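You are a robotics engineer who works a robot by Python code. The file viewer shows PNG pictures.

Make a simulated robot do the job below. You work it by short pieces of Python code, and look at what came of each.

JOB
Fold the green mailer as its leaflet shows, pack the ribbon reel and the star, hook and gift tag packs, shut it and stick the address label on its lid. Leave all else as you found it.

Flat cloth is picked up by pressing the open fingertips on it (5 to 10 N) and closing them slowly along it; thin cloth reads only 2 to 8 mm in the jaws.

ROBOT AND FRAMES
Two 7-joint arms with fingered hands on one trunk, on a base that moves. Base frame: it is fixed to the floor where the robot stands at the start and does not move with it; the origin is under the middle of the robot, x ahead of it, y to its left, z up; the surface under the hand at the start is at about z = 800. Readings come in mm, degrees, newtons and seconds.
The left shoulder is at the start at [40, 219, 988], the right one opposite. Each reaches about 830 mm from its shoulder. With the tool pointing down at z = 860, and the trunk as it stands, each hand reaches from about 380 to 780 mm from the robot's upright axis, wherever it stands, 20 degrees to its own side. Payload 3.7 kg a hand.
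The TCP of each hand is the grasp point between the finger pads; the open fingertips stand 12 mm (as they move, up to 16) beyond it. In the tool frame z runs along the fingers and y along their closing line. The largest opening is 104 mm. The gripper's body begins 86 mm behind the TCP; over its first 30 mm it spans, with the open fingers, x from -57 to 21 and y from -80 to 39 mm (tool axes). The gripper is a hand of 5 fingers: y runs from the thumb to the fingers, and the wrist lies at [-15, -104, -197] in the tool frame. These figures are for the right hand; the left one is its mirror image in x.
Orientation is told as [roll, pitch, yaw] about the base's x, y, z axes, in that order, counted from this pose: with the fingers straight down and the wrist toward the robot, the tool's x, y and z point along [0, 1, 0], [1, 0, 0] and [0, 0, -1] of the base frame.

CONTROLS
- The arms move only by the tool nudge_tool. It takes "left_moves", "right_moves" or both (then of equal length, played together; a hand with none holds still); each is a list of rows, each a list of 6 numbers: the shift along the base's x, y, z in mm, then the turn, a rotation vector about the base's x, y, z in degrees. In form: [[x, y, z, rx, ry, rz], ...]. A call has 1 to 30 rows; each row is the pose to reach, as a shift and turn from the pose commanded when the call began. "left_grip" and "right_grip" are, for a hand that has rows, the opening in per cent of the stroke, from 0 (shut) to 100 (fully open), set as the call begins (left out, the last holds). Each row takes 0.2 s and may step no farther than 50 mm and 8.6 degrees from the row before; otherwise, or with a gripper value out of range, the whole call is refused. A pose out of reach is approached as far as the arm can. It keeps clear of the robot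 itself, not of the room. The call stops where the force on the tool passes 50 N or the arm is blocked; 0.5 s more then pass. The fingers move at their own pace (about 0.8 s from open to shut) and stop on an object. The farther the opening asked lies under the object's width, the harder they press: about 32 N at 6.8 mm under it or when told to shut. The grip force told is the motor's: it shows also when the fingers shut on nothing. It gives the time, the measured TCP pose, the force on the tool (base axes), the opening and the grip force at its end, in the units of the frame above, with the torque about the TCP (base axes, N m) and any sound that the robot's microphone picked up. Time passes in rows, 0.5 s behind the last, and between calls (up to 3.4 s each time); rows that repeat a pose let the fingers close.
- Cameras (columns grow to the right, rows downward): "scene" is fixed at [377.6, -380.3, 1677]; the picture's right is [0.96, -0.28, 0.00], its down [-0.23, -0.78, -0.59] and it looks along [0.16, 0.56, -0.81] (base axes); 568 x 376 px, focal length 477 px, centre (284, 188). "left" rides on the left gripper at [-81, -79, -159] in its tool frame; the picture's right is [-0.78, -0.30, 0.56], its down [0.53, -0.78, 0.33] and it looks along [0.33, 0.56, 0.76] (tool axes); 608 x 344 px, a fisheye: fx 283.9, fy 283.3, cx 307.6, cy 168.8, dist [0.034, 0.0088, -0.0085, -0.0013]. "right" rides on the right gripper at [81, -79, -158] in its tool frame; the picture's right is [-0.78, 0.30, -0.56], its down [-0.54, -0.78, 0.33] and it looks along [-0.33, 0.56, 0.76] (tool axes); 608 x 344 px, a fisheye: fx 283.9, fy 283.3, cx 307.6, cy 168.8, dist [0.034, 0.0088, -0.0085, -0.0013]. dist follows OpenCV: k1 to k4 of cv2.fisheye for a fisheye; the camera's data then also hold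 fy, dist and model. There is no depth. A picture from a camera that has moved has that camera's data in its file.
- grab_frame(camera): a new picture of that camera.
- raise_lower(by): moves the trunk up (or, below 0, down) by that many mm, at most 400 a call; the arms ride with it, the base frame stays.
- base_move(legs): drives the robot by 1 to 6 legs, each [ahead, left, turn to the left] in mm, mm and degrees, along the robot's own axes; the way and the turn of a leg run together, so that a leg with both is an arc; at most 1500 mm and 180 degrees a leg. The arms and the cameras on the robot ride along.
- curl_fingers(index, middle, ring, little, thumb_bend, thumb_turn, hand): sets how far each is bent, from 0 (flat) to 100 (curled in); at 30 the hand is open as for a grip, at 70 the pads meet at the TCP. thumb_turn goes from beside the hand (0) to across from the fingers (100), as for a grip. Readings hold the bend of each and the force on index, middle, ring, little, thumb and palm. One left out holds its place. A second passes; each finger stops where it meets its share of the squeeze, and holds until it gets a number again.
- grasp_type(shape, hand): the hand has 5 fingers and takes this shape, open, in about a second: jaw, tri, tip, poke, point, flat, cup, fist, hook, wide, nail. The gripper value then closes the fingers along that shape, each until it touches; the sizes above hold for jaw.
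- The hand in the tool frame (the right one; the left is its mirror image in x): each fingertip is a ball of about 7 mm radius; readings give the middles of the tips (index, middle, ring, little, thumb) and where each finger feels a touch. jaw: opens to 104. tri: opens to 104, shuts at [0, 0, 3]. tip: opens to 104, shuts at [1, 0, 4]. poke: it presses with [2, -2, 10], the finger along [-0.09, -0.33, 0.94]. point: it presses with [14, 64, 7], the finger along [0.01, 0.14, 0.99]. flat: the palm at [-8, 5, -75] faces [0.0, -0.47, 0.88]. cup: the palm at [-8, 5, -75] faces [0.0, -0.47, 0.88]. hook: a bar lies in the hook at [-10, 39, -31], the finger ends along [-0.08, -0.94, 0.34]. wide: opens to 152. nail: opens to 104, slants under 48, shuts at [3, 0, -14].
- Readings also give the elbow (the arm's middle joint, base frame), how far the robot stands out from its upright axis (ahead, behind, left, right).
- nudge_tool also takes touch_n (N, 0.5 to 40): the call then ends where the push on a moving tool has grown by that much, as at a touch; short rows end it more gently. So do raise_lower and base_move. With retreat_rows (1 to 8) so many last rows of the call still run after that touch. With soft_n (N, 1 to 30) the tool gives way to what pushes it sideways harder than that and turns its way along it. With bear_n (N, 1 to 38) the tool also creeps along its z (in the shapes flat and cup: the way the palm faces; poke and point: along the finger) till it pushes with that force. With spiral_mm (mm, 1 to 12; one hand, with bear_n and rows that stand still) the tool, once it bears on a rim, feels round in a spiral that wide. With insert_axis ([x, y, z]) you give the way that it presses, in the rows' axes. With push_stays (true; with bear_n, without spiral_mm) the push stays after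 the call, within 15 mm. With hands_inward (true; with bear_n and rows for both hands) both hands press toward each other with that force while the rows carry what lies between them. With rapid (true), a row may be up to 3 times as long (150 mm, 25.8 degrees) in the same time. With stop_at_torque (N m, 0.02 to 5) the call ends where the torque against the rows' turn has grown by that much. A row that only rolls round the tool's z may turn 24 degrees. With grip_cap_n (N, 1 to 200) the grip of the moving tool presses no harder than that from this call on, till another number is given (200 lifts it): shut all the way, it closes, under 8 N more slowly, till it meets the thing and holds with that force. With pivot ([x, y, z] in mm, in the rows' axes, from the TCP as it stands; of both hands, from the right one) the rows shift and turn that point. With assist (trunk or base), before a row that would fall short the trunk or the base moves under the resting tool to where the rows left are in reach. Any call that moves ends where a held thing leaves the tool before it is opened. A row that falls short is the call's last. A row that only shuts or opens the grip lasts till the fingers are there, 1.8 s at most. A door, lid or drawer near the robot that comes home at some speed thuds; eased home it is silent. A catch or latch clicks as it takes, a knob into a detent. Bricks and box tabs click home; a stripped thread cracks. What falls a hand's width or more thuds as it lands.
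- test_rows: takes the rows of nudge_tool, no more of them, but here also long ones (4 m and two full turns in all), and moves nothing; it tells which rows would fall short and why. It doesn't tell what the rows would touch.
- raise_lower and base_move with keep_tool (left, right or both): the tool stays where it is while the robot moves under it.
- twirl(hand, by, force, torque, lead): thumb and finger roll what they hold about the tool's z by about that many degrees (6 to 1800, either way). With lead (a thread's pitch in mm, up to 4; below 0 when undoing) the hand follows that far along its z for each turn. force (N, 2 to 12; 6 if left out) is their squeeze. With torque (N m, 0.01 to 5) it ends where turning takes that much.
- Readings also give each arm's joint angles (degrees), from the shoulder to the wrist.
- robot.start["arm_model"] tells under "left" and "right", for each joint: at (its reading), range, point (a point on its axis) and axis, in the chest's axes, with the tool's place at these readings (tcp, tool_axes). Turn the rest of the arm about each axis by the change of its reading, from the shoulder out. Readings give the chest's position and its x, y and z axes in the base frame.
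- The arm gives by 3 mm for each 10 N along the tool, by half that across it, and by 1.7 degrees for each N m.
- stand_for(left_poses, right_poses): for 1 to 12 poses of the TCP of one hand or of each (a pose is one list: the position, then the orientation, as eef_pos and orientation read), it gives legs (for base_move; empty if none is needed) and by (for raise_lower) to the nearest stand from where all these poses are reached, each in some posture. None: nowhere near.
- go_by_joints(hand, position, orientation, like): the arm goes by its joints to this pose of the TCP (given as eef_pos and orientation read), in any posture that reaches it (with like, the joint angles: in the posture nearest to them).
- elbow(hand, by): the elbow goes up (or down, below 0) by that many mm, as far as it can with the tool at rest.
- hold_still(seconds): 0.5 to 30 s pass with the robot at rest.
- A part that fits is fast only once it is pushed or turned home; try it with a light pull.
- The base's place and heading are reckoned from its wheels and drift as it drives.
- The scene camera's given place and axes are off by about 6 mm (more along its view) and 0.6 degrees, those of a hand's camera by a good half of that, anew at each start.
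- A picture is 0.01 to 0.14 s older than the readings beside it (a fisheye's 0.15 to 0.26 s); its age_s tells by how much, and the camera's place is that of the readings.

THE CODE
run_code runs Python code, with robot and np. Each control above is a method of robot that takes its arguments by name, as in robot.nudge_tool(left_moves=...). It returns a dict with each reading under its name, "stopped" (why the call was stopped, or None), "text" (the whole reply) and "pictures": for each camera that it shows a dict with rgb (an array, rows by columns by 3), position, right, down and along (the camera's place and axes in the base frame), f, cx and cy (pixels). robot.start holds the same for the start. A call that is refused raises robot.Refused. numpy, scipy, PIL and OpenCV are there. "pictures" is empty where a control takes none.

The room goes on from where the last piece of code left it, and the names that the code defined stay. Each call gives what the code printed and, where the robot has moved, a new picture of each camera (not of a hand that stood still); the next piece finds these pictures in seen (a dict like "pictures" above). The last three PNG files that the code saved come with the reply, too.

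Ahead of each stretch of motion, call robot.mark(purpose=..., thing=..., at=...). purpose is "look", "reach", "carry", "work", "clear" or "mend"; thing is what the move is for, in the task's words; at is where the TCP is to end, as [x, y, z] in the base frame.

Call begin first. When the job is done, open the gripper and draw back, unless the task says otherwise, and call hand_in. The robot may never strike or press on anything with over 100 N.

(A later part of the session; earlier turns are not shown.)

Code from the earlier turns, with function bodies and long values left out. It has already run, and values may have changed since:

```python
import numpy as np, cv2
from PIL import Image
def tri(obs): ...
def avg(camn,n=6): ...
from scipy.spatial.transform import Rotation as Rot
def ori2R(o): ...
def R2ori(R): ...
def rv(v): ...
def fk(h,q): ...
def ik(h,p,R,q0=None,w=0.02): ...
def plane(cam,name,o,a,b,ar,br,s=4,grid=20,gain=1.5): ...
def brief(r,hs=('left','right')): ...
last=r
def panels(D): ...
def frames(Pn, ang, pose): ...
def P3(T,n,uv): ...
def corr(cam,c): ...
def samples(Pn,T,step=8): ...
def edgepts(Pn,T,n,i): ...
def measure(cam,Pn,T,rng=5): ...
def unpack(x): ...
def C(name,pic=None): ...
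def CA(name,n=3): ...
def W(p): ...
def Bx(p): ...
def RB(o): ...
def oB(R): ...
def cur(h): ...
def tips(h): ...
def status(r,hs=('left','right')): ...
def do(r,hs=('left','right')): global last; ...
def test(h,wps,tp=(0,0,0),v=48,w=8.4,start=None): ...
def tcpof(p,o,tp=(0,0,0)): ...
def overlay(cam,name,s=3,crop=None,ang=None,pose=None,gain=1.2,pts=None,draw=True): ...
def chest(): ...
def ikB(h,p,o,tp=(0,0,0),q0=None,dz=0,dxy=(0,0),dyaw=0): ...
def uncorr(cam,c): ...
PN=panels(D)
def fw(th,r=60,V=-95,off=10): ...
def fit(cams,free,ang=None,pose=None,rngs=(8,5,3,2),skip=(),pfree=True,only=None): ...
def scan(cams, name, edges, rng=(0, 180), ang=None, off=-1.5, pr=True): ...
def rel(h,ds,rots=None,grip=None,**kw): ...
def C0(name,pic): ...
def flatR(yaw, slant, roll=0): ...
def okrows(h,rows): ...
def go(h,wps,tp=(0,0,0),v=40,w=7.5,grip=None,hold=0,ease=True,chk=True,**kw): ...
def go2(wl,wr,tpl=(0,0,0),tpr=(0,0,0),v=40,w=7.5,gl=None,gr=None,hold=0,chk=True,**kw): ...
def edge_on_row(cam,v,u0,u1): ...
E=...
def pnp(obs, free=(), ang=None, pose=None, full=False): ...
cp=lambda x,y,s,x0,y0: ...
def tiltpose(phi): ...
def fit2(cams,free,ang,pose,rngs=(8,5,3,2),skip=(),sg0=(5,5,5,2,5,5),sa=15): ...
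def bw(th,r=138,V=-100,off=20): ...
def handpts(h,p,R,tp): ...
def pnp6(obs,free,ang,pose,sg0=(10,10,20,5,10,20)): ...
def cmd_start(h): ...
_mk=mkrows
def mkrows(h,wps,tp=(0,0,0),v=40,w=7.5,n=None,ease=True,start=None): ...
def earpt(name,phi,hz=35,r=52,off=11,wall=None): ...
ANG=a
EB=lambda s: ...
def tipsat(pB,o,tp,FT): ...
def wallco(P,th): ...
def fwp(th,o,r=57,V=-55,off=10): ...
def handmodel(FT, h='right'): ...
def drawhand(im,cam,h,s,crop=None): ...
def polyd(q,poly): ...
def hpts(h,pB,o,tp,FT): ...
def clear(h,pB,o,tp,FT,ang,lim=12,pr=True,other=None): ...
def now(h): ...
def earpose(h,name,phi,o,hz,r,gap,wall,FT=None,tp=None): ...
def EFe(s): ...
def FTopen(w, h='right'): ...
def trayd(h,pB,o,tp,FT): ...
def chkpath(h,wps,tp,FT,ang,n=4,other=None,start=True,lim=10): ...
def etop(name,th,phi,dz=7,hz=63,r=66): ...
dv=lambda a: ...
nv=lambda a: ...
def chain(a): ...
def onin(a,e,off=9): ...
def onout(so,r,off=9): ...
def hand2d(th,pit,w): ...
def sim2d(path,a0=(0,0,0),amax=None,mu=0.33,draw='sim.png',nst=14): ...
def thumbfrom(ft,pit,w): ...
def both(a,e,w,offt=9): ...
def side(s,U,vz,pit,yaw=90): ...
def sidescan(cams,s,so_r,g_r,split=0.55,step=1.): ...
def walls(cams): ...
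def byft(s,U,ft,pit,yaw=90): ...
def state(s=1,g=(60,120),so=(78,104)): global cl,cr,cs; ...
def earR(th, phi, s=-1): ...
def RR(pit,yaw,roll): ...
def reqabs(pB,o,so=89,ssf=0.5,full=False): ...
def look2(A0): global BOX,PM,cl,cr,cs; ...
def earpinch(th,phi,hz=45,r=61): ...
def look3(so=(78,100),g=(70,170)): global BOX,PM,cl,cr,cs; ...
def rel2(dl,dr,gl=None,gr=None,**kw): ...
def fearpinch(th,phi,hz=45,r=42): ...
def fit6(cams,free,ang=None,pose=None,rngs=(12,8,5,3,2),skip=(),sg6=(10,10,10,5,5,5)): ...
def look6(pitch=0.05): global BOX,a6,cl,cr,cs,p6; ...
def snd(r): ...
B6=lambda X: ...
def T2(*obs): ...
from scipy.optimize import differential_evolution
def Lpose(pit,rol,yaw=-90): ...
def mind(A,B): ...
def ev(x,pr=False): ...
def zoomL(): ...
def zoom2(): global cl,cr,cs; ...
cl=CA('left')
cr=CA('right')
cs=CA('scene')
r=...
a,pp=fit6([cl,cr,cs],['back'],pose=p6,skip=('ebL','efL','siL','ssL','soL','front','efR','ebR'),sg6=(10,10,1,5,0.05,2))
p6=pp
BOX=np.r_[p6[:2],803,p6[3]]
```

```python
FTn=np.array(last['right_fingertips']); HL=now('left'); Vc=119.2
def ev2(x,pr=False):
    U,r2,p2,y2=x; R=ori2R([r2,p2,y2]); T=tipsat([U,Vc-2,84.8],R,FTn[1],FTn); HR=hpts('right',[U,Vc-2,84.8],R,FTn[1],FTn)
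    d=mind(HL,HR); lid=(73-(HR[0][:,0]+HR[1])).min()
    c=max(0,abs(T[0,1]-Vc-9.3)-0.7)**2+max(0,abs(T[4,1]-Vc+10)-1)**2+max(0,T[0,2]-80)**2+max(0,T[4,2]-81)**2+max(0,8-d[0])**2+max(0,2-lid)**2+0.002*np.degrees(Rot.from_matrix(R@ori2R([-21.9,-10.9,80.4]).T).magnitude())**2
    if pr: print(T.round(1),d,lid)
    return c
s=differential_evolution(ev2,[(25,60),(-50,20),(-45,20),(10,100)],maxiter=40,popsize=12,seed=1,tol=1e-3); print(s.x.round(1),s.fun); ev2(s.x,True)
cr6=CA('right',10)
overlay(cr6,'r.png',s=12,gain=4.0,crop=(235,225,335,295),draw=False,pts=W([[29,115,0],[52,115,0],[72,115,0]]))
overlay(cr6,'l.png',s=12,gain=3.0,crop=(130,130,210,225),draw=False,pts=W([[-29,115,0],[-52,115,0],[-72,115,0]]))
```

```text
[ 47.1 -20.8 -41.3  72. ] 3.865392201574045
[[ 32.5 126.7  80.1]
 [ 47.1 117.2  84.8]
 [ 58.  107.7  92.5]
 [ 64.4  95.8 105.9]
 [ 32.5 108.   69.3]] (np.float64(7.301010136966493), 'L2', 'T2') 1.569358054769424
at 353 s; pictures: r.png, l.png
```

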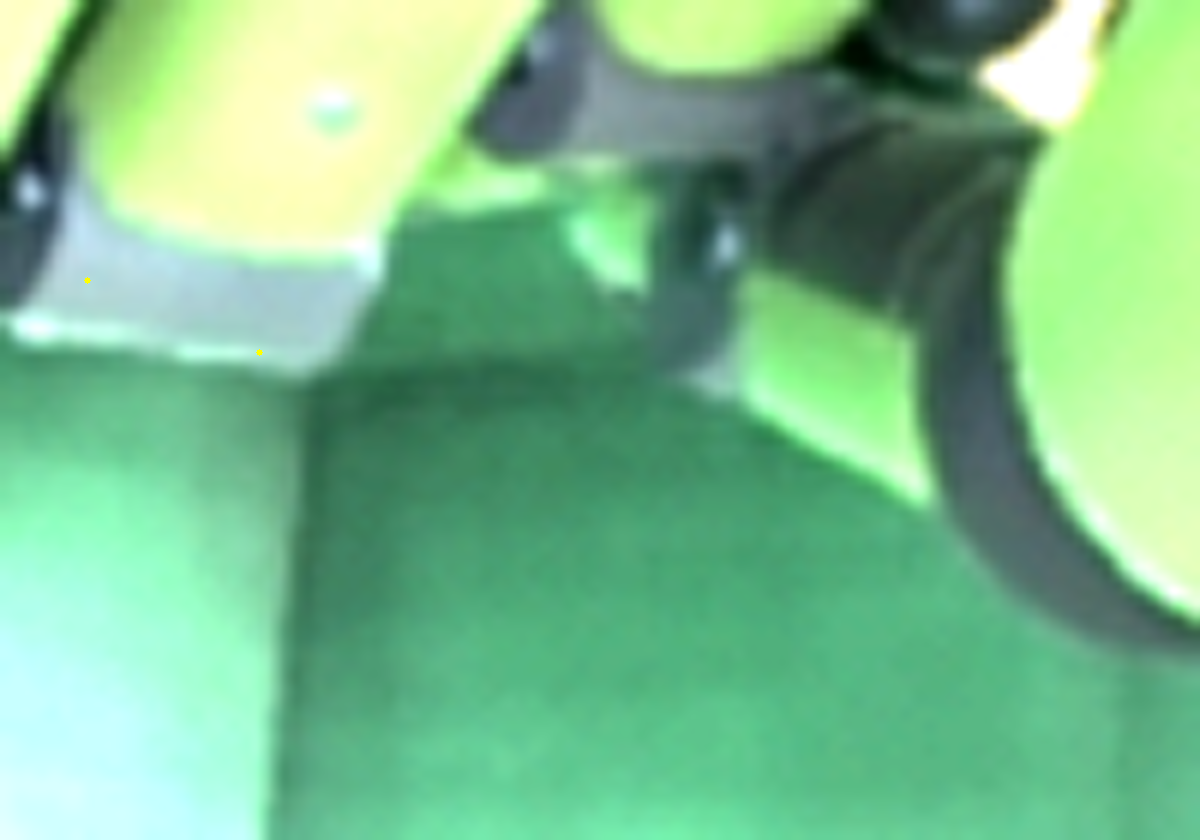

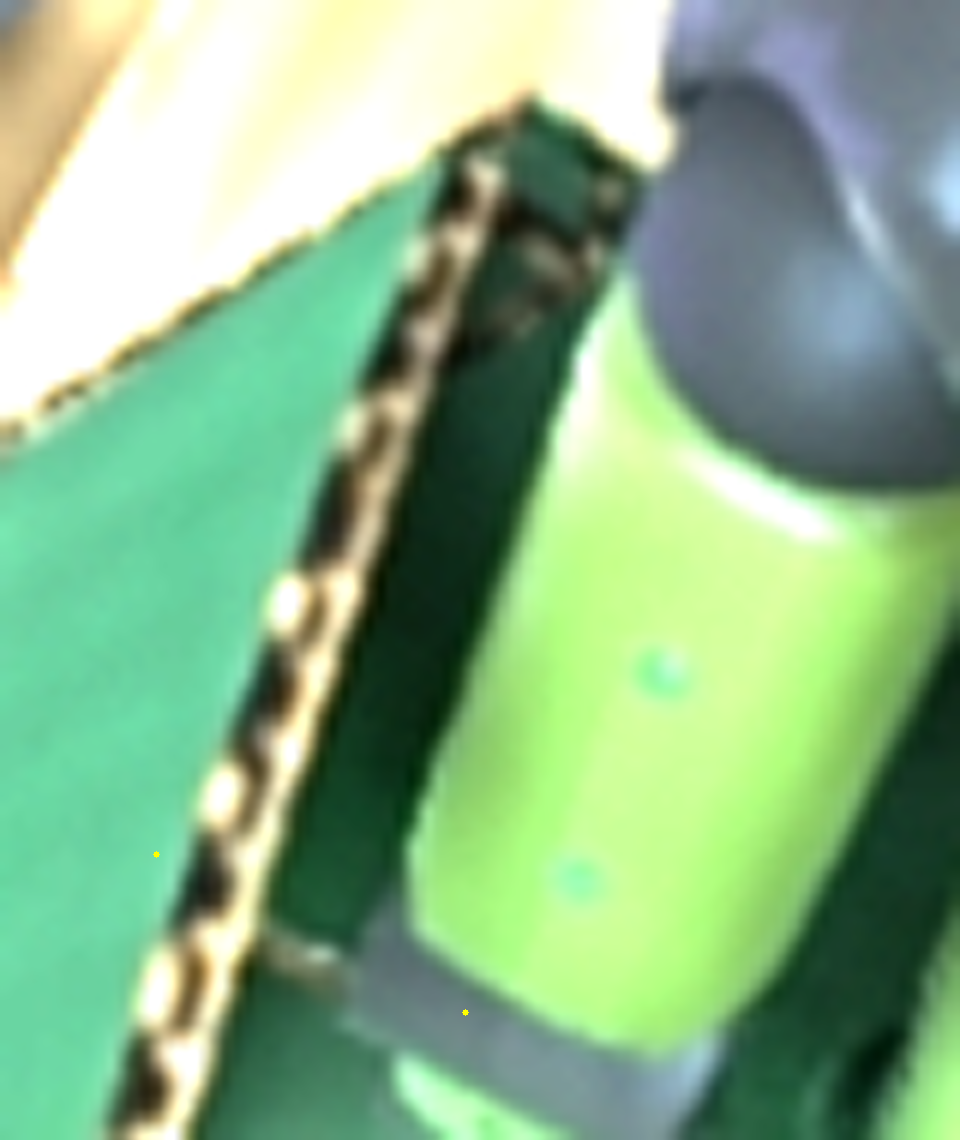

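```python
oP=[-21,-38,72]
pm,Rr=cur('right'); start=(pm-rv([0,0,BOX[3]])@[0,2.8,5.5],Rr)
rows=_mk('right',[([38,123.7,90],[-21.9,-12,80]),([44,119.5,90],[-21,-30,75]),([46,117.3,88.5],oP)],FTn[1],8,6,None,True,start)
okrows('right',rows); print(len(rows))
r=do(robot.nudge_tool(right_moves=rows.round(2).tolist())); snd(r); print(tips('right').round(1)); print(tips('left').round(1)); print(mind(now('left'),now('right')))
zoom2()
a,pp=fit6([cl,cr,cs],['back'],pose=p6,skip=('ebL','efL','siL','ssL','soL','front','efR','ebR'),sg6=(10,10,1,5,0.05,2)); p6=pp
overlay(cr,'r.png',s=5,gain=3.0,crop=(180,140,400,300),draw=False)
```

```text
7
t 354.5 stopped: None | chest z 1199.3 base [-106.8, 198.4, 21.8]
  left tcpB [-23.6 123.6  24.7] oB [ 26.8  -8.7 -98.7] FB [-1.   0.1 15.7] w 12.9 ff [17.8, 6.2, 4.0, 1.5, 29.5, 0.0] q [ 41  46 -67 106  70 -34 -53] elb [-236.  511.  228.]
  right tcpB [ 34.4 114.1  81.3] oB [-20.5 -37.4  72. ] FB [0.  0.2 1.1] w 3.5 ff [0.4, 0.2, 0.0, 0.0, 0.5, 0.0] q [ 44  29 -69  93  66 -11 -33] elb [-269. -280.  198.]
  >> left_touch [[-8.4, 9.7, 1.5], [10.4, 7.8, 1.0], [28.7, 6.8, -0.6], [43.0, 8.6, -13.2], [0.9, -0.3, -0.1]]
  >> right_touch [[5.2, 4.0, 6.8], None, None, None, [4.4, -5.2, 6.1]]
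  >> right joints allow a turn about the tool's z of [50.0, 0.0]
SOUND: [] []
[[ 33.5 126.3  82.4]
 [ 48.3 117.2  87.3]
 [ 59.4 108.2  95.3]
 [ 66.2  97.2 109.3]
 [ 34.1 107.7  72.9]]
[[-31.1 111.   20.1]
 [-14.3 110.1  30.2]
 [ -0.4 109.8  39.3]
 [  8.2 110.7  56.2]
 [-22.3 128.5  24. ]]
(np.float64(10.304761991527258), 'palmL', 'palmI')
n [14, 5, 128] med 0.14 [363.1 331.9 802.7  27.4   0.   -0.3] {'back': 91.2}
at 354 s; pictures: scene, right, l.png, s.png, r.png
```

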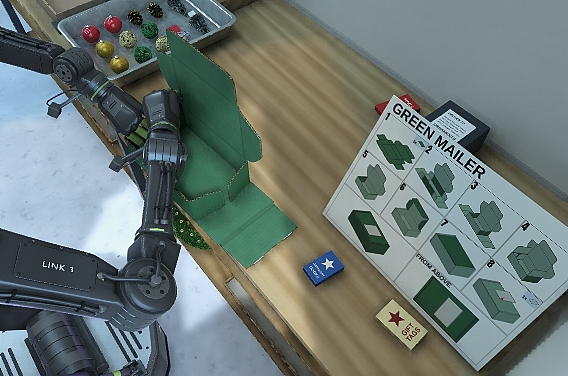

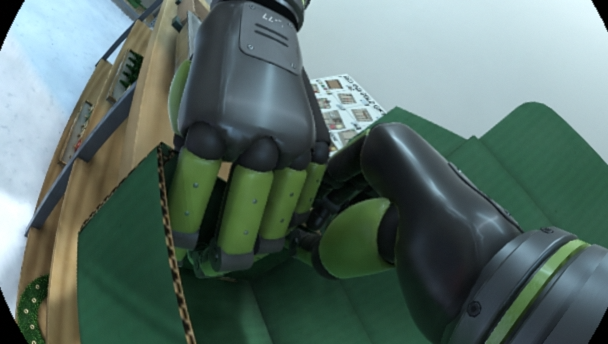

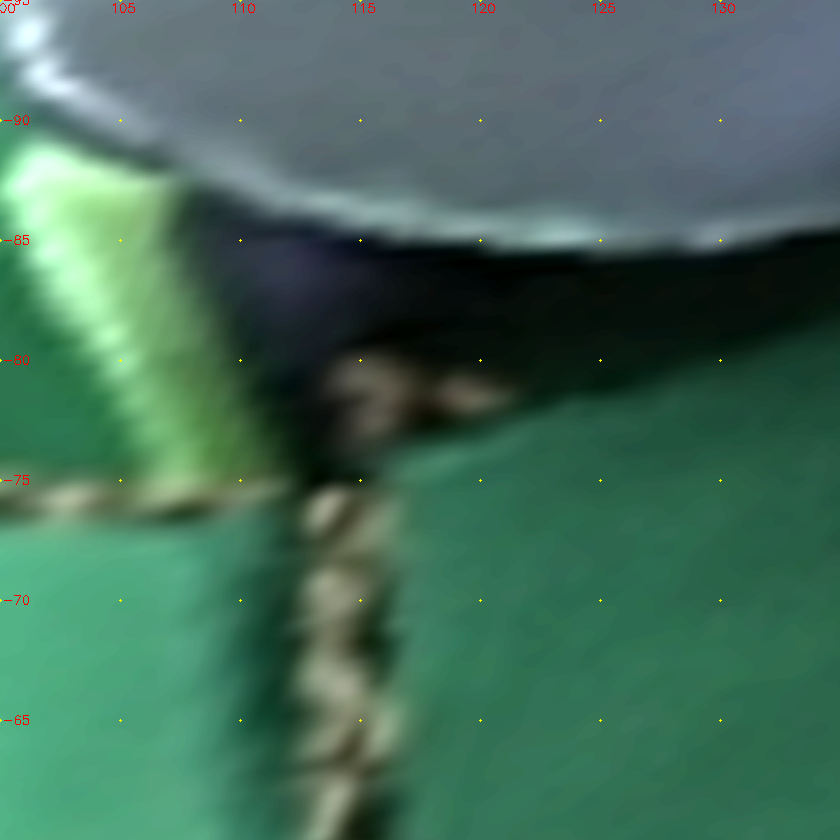

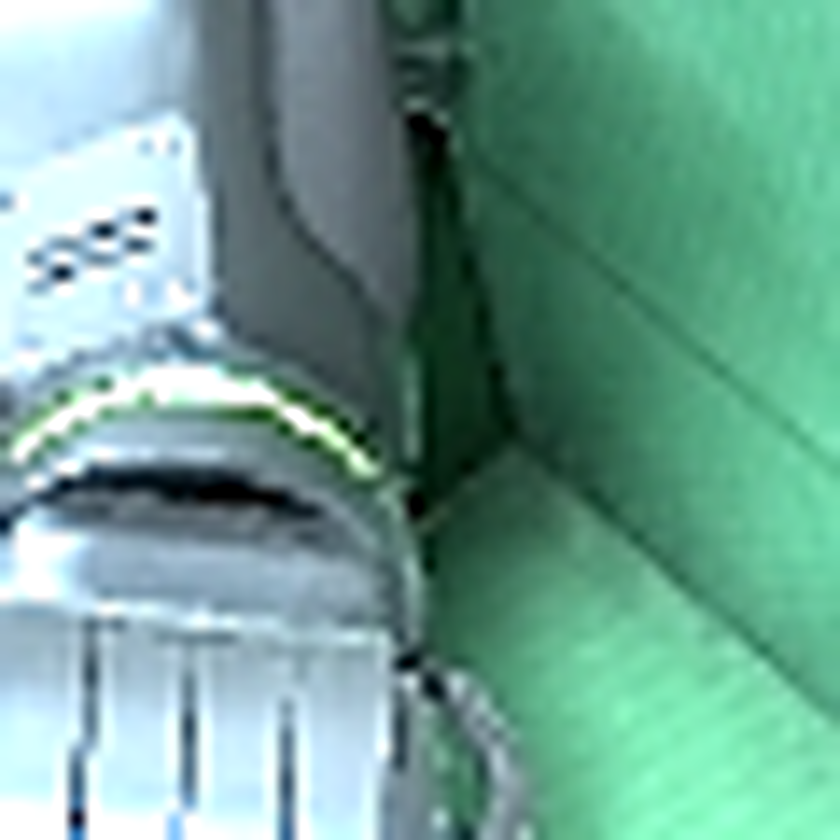

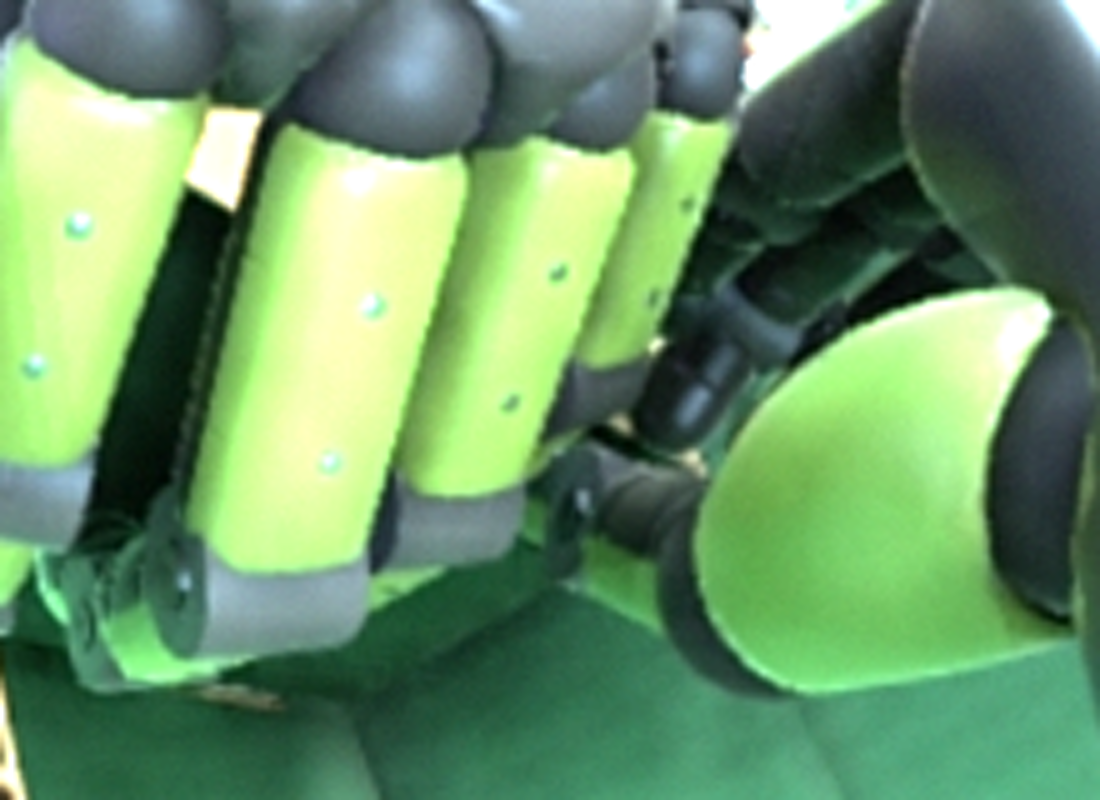

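```python
r=rel('right',[(0,0,-2.5),(0,-0.3,-5),(0,-0.8,-8),(0,-1.4,-11),(0,-2,-14),(0,-2.5,-17),(0,-2.5,-17),(0,-2.5,-17)]); snd(r); status(last,('left',)); print(tips('right').round(1)); print(tips('left').round(1))
zoom2(); overlay(cr,'r.png',s=5,gain=3.0,crop=(180,140,400,300),draw=False)
```

```text
t 356.6 stopped: None | chest z 1201.2 base [-106.9, 198.4, 21.8]
  right tcpB [ 35.1 114.3  75.2] oB [-21.7 -38.7  72.8] FB [-2.1  0.4 16.5] w 7.4 ff [9.4, 13.0, 0.0, 0.1, 7.9, 0.0] q [ 46  30 -74  92  71  -6 -36] elb [-265. -284.  205.]
  >> left_mean force [0.01, 0.5, 12.14]
  >> left_touch [[-1.4, 8.8, 2.3], [11.4, 7.3, 1.8], [29.0, 7.4, -1.9], [43.0, 8.2, -12.8], [3.0, 0.2, 0.0]]
  >> right_mean force [-2.66, -0.76, 17.26]
  >> right_touch [[4.0, 6.9, 4.9], [-15.0, 11.1, 10.0], None, None, [1.5, -0.5, 2.9]]
  >> right joints allow a turn about the tool's z of [40.0, 0.0]
SOUND: [] []
t 356.6 stopped: None | chest z 1201.2 base [-106.9, 198.4, 21.8]
  left tcpB [-26.  124.8  22.8] oB [ 26.8  -8.5 -98.9] FB [-1.   1.8 12.9] w 13.6 ff [16.7, 7.4, 3.7, 1.6, 29.0, 0.0] q [ 41  46 -68 106  70 -34 -54] elb [-236.  510.  225.]
  >> left_mean force [0.01, 0.5, 12.14]
  >> left_touch [[-1.4, 8.8, 2.3], [11.4, 7.3, 1.8], [29.0, 7.4, -1.9], [43.0, 8.2, -12.8], [3.0, 0.2, 0.0]]
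  >> right_mean force [-2.66, -0.76, 17.26]
  >> right_touch [[4.0, 6.9, 4.9], [-15.0, 11.1, 10.0], None, None, [1.5, -0.5, 2.9]]
  >> right joints allow a turn about the tool's z of [40.0, 0.0]
[[ 35.7 126.7  78.3]
 [ 48.7 120.5  83.2]
 [ 57.6 104.1  86. ]
 [ 64.6  93.4 100.4]
 [ 35.  110.4  72.1]]
[[-28.3 111.7  22.2]
 [-16.8 111.2  28.3]
 [ -2.9 110.8  37.3]
 [  5.7 111.6  54.2]
 [-22.5 129.5  24.6]]
at 357 s; pictures: scene, right, l.png, s.png, r.png
```

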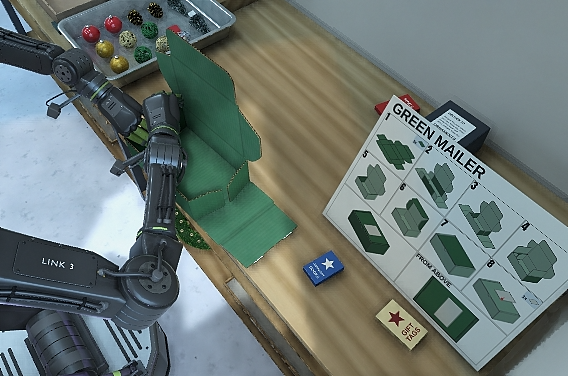

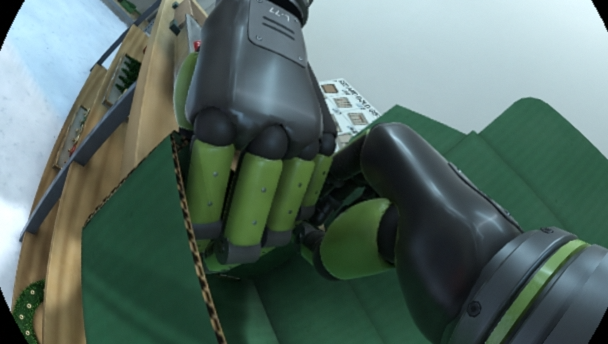

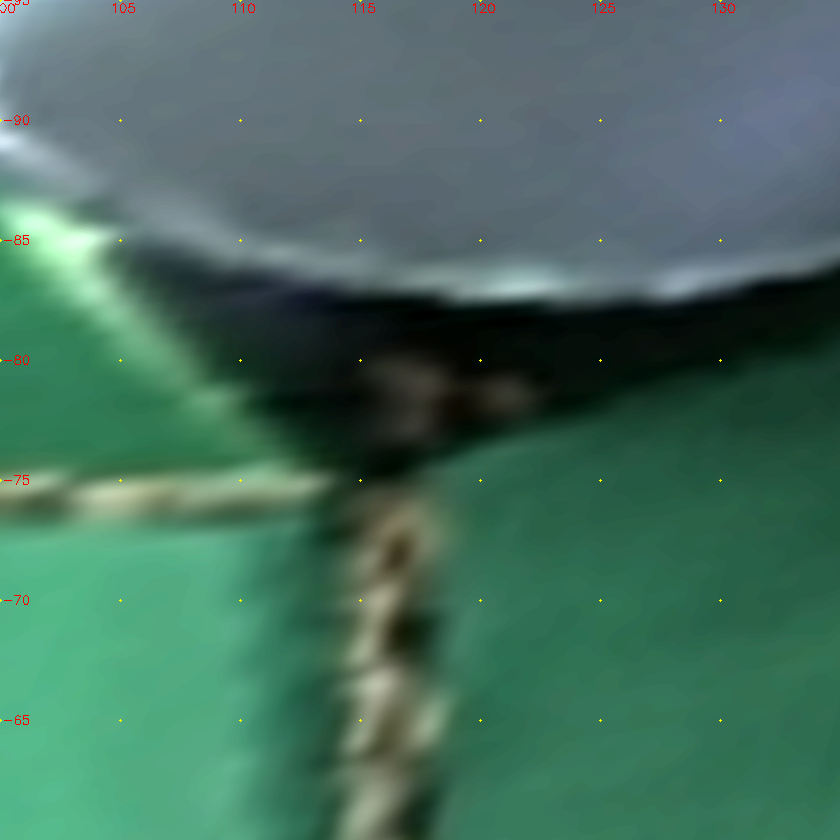

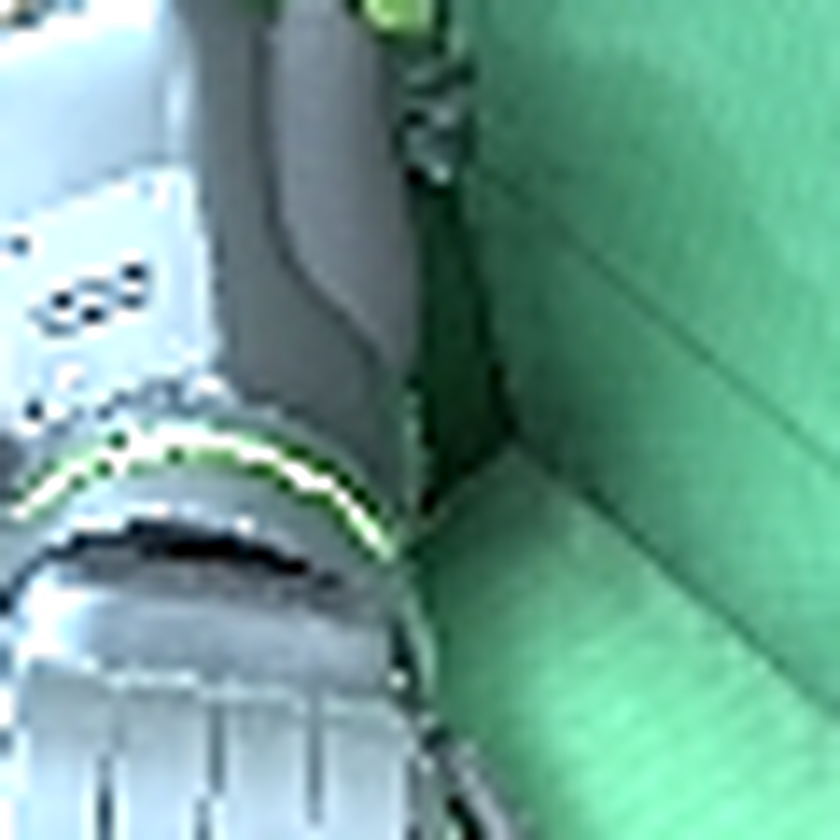

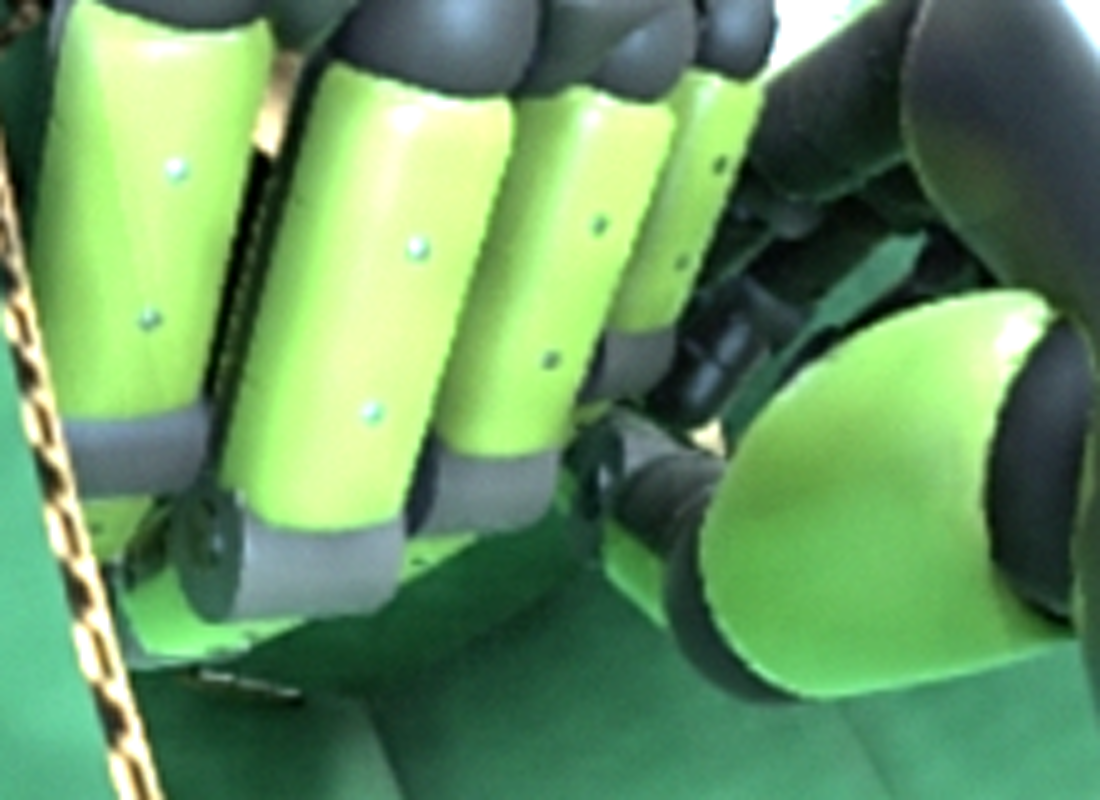

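```python
cr6=CA('right',12)
Rm,tm=frames(PN,{},p6)['base']; Rb6=(Rm,tm); print(B6(cr6['position']))
Image.fromarray(plane(cr6,None,tm+Rm[:,1]*113.3,Rm[:,0],-Rm[:,2],(10,80),(-20,15),s=16,grid=5,gain=4.5)).save('r.png')
cl6=CA('left',12)
Image.fromarray(plane(cl6,None,tm+Rm[:,0]*-74.5,Rm[:,1],-Rm[:,2],(108,128),(-86,-68),s=40,grid=2,gain=6)).save('l.png')
```

```text
[-135.3   23.3  123. ]
at 357 s; pictures: r.png, l.png
```

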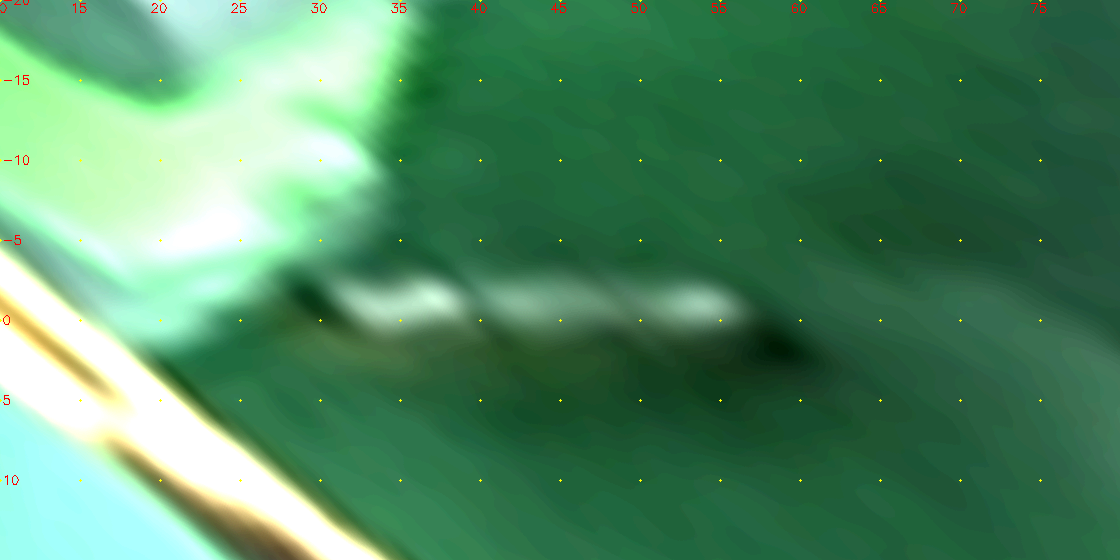

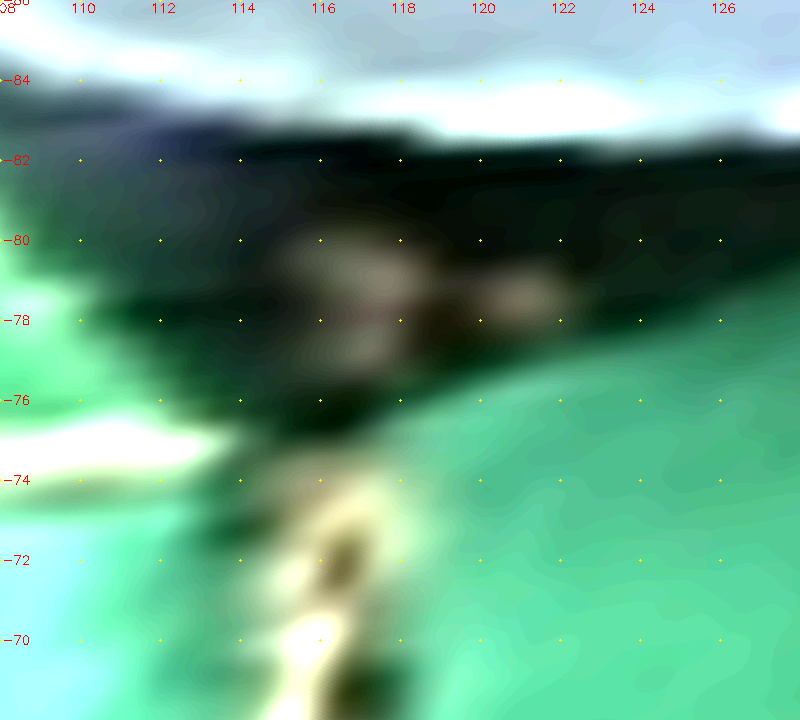

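```python
r=rel('right',[(0,-0.5,-2),(0,-1,-4),(0,-1.5,-6),(0,-2,-8),(0,-2,-8)],grip=0); snd(r); print(tips('right').round(1))
r=rel('left',[(0,0,0)]*6,grip=0,grip_cap_n=8); snd(r); status(last,('right',)); print(tips('left').round(1)); print(tips('right').round(1))
def zoom3():
    global cl,cr,cs
    cr=CA('right',10); cl=CA('left',8); cs=CA('scene')
    Rm,tm=frames(PN,{},p6)['base']
    Image.fromarray(plane(cr,None,tm+Rm[:,1]*113.3,Rm[:,0],-Rm[:,2],(10,80),(-20,15),s=16,grid=5,gain=4.5)).save('r.png')
    Image.fromarray(plane(cl,None,tm+Rm[:,0]*-74.5,Rm[:,1],-Rm[:,2],(108,128),(-86,-68),s=40,grid=2,gain=6)).save('l.png')
zoom3()
```

```text
t 358.1 stopped: None | chest z 1201.3 base [-106.7, 198.4, 21.8]
  right tcpB [ 34.5 112.3  75.4] oB [-22.2 -39.5  73.1] FB [-4.  -0.4 25. ] w 6.6 ff [20.2, 17.9, 0.0, 0.0, 19.1, 0.0] q [ 49  31 -79  91  74  -1 -37] elb [-259. -289.  214.]
  >> left_touch [[-8.4, 9.1, 2.8], [10.4, 8.5, 2.0], [27.4, 6.8, -1.0], [42.9, 8.2, -12.6], [1.1, -0.3, 1.3]]
  >> right_touch [[7.1, 9.8, 5.0], [-12.1, 13.0, 10.2], None, None, [-1.1, 4.2, 5.5]]
  >> right joints allow a turn about the tool's z of [0.0, 0.0]
SOUND: [] []
[[ 34.3 127.1  78.5]
 [ 49.2 121.1  84.6]
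 [ 56.9 102.   86.3]
 [ 63.8  91.2 100.7]
 [ 37.2 111.8  80.6]]
t 359.4 stopped: None | chest z 1199.9 base [-106.8, 198.4, 21.8]
  left tcpB [-25.6 123.3  21. ] oB [ 26.6  -8.5 -98.7] FB [ 1.9 -1.6  5.6] w 13.8 ff [4.6, 1.1, 0.2, 0.5, 4.1, 0.0] q [ 41  45 -68 106  70 -34 -54] elb [-234.  509.  224.]
  >> left_mean force [2.6, 0.09, 9.77]
  >> left_touch [[-7.3, 9.5, 2.4], [10.3, 8.0, 0.6], None, [43.6, 8.4, -13.4], [0.3, -2.2, 3.9]]
  >> right_mean force [-3.78, -1.72, 25.94]
  >> right_touch [[6.7, 9.0, 5.6], [-13.2, 12.5, 9.8], None, None, [-1.2, 4.2, 4.3]]
  >> left joints allow a turn about the tool's z of [230.0, -90.0]
SOUND: [] []
t 359.4 stopped: None | chest z 1199.9 base [-106.8, 198.4, 21.8]
  right tcpB [ 34.6 111.7  75.5] oB [-22.  -39.5  73. ] FB [-4.1  0.1 25.9] w 6.6 ff [20.1, 18.0, 0.0, 0.0, 18.7, 0.0] q [ 49  31 -79  92  74  -1 -37] elb [-259. -289.  214.]
  >> left_mean force [2.6, 0.09, 9.77]
  >> left_touch [[-7.3, 9.5, 2.4], [10.3, 8.0, 0.6], None, [43.6, 8.4, -13.4], [0.3, -2.2, 3.9]]
  >> right_mean force [-3.78, -1.72, 25.94]
  >> right_touch [[6.7, 9.0, 5.6], [-13.2, 12.5, 9.8], None, None, [-1.2, 4.2, 4.3]]
  >> left joints allow a turn about the tool's z of [230.0, -90.0]
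[[-31.  110.1  17.9]
 [-17.6 109.2  24.7]
 [ -2.3 108.7  35.4]
 [  6.4 110.6  52.4]
 [-24.2 129.6  18.3]]
[[ 34.5 126.5  78.6]
 [ 49.3 120.5  84.7]
 [ 57.  101.4  86.4]
 [ 64.   90.5 100.7]
 [ 37.3 111.1  80.7]]
at 359 s; pictures: scene, r.png, l.png
```

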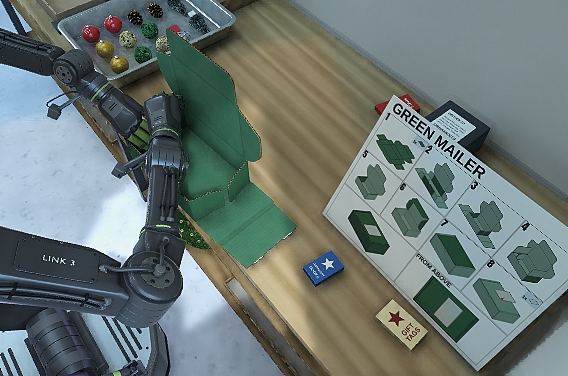

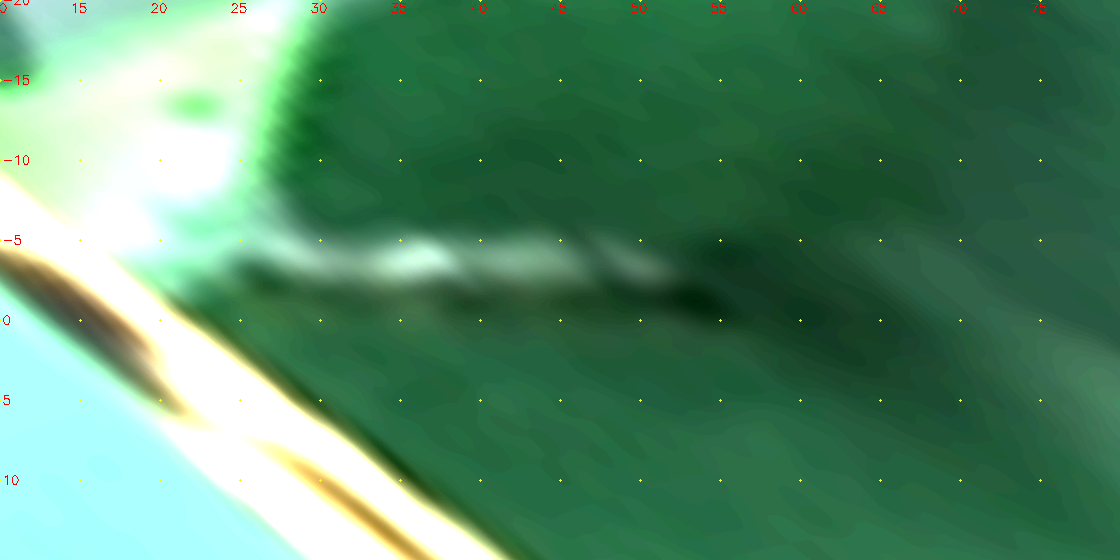

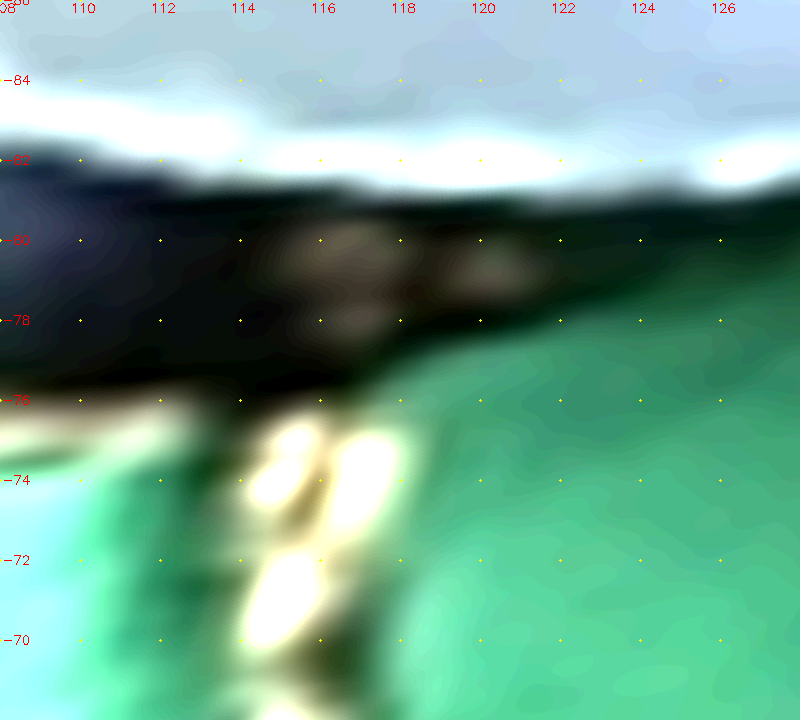

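```python
r=rel('left',[(0,0,2),(0,-1,4),(0,-2,5),(0,-2,5),(0,-2,5)],grip=16,grip_cap_n=200); snd(r); status(last,('right',)); print(tips('left').round(1)); print(tips('right').round(1))
zoom3(); overlay(cr,'s.png',s=5,gain=3.0,crop=(180,160,400,320),draw=False)
```

```text
t 361.5 stopped: None | chest z 1199.9 base [-106.8, 198.4, 21.8]
  left tcpB [-25.2 121.9  22.2] oB [ 26.4  -8.3 -98.9] FB [0.2 0.4 0.8] w 24.8 ff [0.0, 0.1, 0.0, 0.0, 0.1, 0.0] q [ 42  45 -68 106  70 -35 -53] elb [-231.  508.  224.]
  >> left_mean force [0.03, 0.01, 0.02]
  >> right_mean force [-4.35, -3.37, 26.94]
  >> right_touch [[7.3, 7.8, 5.2], [-11.8, 12.6, 9.6], None, None, [-0.6, 3.9, 4.7]]
  >> left joints allow a turn about the tool's z of [230.0, -90.0]
SOUND: [] []
t 361.5 stopped: None | chest z 1199.9 base [-106.8, 198.4, 21.8]
  right tcpB [ 33.6 110.1  75.5] oB [-22.  -39.4  73.1] FB [-5.4 -1.4 27.1] w 6.6 ff [20.1, 17.6, 0.0, 0.0, 20.2, 0.0] q [ 49  31 -79  92  74  -2 -37] elb [-259. -289.  214.]
  >> left_mean force [0.03, 0.01, 0.02]
  >> right_mean force [-4.35, -3.37, 26.94]
  >> right_touch [[7.3, 7.8, 5.2], [-11.8, 12.6, 9.6], None, None, [-0.6, 3.9, 4.7]]
  >> left joints allow a turn about the tool's z of [230.0, -90.0]
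[[-32.6 104.8  19. ]
 [-16.8 102.   26.3]
 [ -3.3 100.1  36. ]
 [  3.7 100.   54.1]
 [-20.9 140.9  16.5]]
[[ 33.4 124.9  78.6]
 [ 48.3 118.9  84.7]
 [ 56.   99.8  86.4]
 [ 63.   89.  100.7]
 [ 36.3 109.5  80.7]]
at 362 s; pictures: scene, left, r.png, l.png, s.png
```

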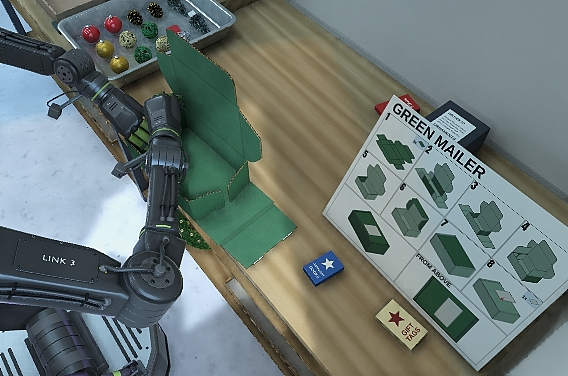

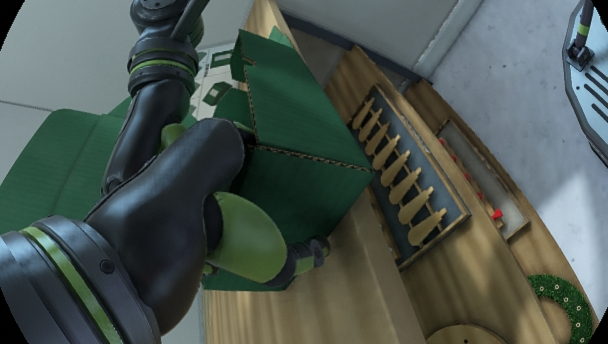

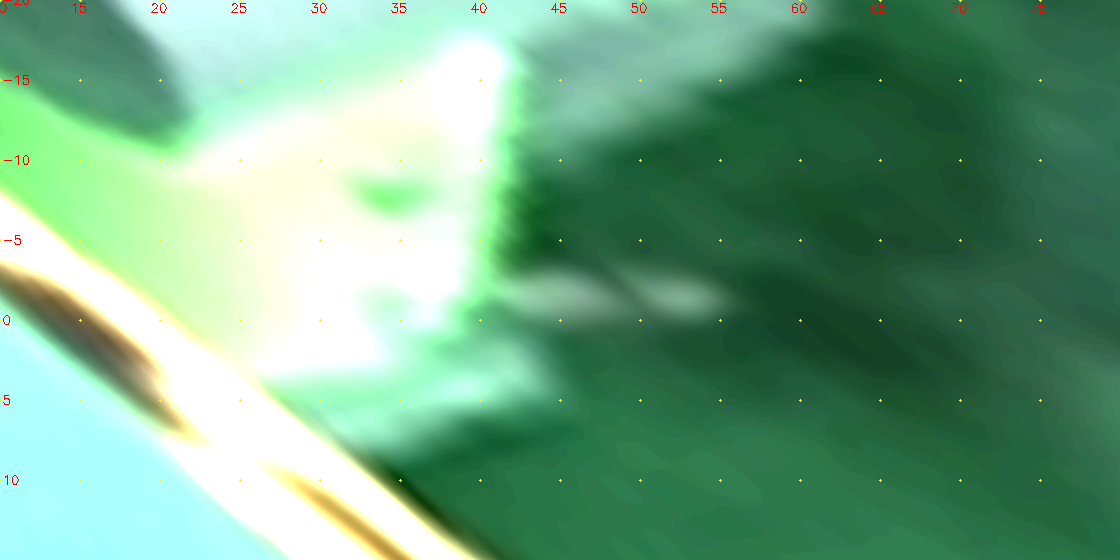

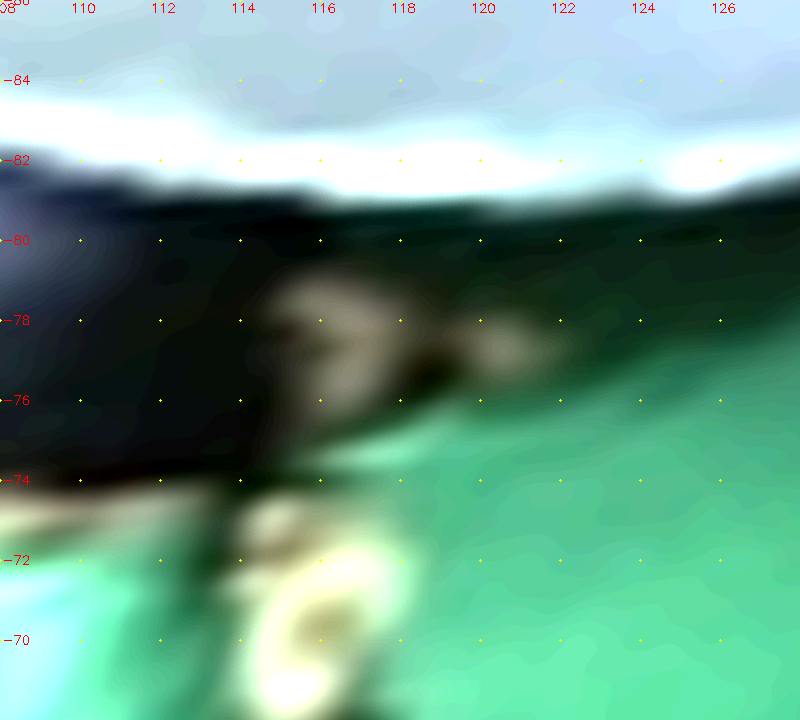

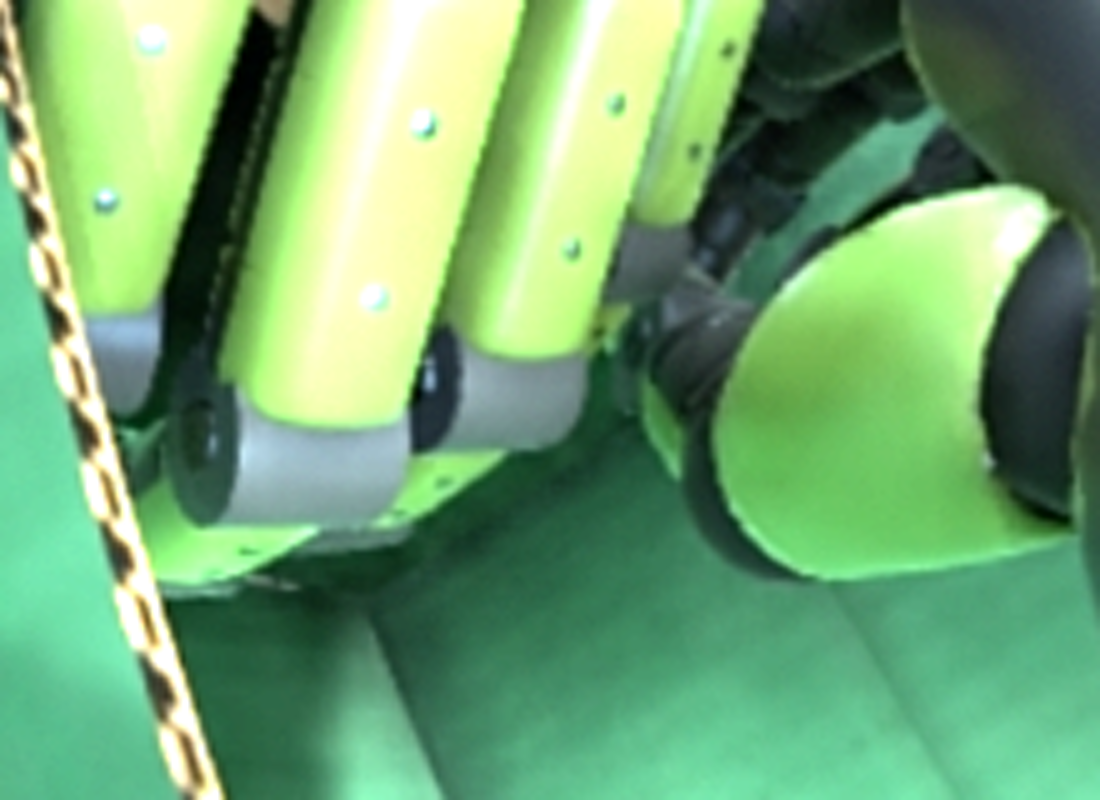

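```python
a,pp=fit6([cl,cr,cs],['back'],pose=p6,skip=('ebL','efL','siL','ssL','soL','front','efR','ebR'),sg6=(10,10,1,5,0.05,2))
FT15=np.array([[-6,8.4,4],[11,8.4,4],[27.3,9.2,0.5],[42.5,11,-12],[0,-8.8,3.]])
RP=rv([0,-24,0])@ori2R([0,-32,-90]); print(R2ori(RP)); print(tipsat([-52,114.3,86],RP,FT15[0],FT15).round(1))
HR=now('right')
for pt,o in (([-52,114.3,86],RP),([-52,114.3,96],RP)): print(mind(hpts('left',pt,o,FT15[0],FT15),HR), trayd('left',pt,o,FT15[0],FT15))
pl,Rl=cur('left'); Rlb=rv([0,0,-BOX[3]])@Rl
FTo=np.array(last['left_fingertips'])
for pt,o in (([-40,121.5,55],Rlb),([-54,121.5,92],rv([0,-25,0])@ori2R([0,-18,-94]))): print(mind(hpts('left',pt,o,(0,0,0),FTo),HR),tipsat(pt,o,(0,0,0),FTo).round())
print(Bx(E).round())
```

```text
n [15, 9, 128] med 0.17 [362.8 332.9 801.9  27.3  -0.   -0.1] {'back': 91.2}
[  27.7  -29.  -104.3]
[[-52.  114.3  86. ]
 [-36.5 114.3  92.9]
 [-23.  115.5 102.6]
 [-13.8 120.6 119.4]
 [-43.2 129.4  80.9]]
(np.float64(7.041635002602813), 'L3', 'I1') (114, 'wrist')
(np.float64(3.17647988794371), 'L3', 'I1') (122, 'wrist')
(np.float64(1.3537528608376697), 'L1', 'palmI') [[-47. 104.  52.]
 [-32. 102.  59.]
 [-18. 100.  69.]
 [-11. 100.  87.]
 [-36. 141.  49.]]
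(np.float64(-0.9446345405078631), 'L2', 'palmI') [[-62. 105.  91.]
 [-46. 102.  98.]
 [-33. 100. 107.]
 [-25. 102. 125.]
 [-49. 140.  84.]]
[[ -60.  -98.   -3.]
 [ -55.  -41.   -3.]
 [ -51.    3.   -3.]
 [ -49.   39.   -3.]
 [ -46.   72.   -3.]
 [ -43.  105.   -3.]
 [ -45.  101.   -3.]
 [ -57.  -32.   -3.]
 [ -64. -124.   -3.]
 [ -69. -197.   -3.]
 [ -75. -263.   -3.]]
at 362 s; pictures: none, as the robot has not moved
```

```python
print(mind(now('left'),HR))
def ev3(x,pr=False):
    U,ro,pi_,ya=x; R=rv([0,-ro,0])@ori2R([0,pi_,ya]); T=tipsat([U,114.3,86],R,FT15[0],FT15); d=min(mind(hpts('left',[U,114.3,z],R,FT15[0],FT15),HR)[0] for z in (84,96))
    c=4*max(0,abs(T[4,1]-129)-0.5)**2+max(0,T[4,2]-79)**2+max(0,14-d)**2+0.002*((ro-26)**2+(pi_+20)**2+(ya+90)**2)+max(0,T[0,2]+3-T[1,2])**2
    if pr: print(T.round(1),d,R2ori(R))
    return c
s=differential_evolution(ev3,[(-60,-40),(15,45),(-45,-15),(-115,-65)],maxiter=40,popsize=10,seed=1,tol=1e-3); print(s.x.round(1),s.fun); ev3(s.x,True)
U3,ro,pi_,ya=s.x; RP=rv([0,-ro,0])@ori2R([0,pi_,ya])
ANG.update(soL=90,ssL=85,siL=95)
for pt,o in (([-34,121.5,38],rv([0,-28,0])@ori2R([0,-10,-97])),([-47,122,60],rv([0,-30,0])@ori2R([0,-16,-95])),([-60,123,90],rv([0,-31,0])@ori2R([0,-25,-92]))):
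    print(mind(hpts('left',pt,o,(0,0,0),FTo),HR)); clear('left',pt,o,(0,0,0),FTo,{},lim=6)
print(R2ori(rv([0,-26.4,0])@ori2R([0,-9,-95])),oB(Rl))
```

```text
(np.float64(6.581839092748481), 'L1', 'T1')
[-60.   22.6 -35.6 -82.7] 0.6243037300588398
[[-60.  114.3  86. ]
 [-44.4 116.5  92.5]
 [-30.9 119.9 101.7]
 [-22.  127.6 117.6]
 [-52.7 129.5  79.1]] 13.984689167842372 [ 27.9 -35.2 -99. ]
(np.float64(4.52615145178904), 'palmL', 'palmI')
[-34 122  38]  {'front': (1, 'I1', 'in', [-160, 97]), 'efL': (6, 'I3', 'in', [-111, 154]), 'siL': (-2, 'I3', 'out', [-42, 250])}
(np.float64(9.339579616909333), 'L1', 'palmI')
[-47 122  60]  {'front': (1, 'I2', 'in', [-158, 97]), 'efL': (6, 'I3', 'in', [-135, 141]), 'ssL': (5, 'R3', 'in', [-27, 218]), 'siL': (-3, 'I3', 'out', [-55, 226])}
(np.float64(11.361731196794118), 'L3', 'palmI')
[-60 123  90]  {'ssL': (5, 'I3', 'out', [-69, 213])}
[ 26.4  -5.8 -98.5] [ 26.4  -8.3 -98.9]
at 362 s; pictures: none, as the robot has not moved
```

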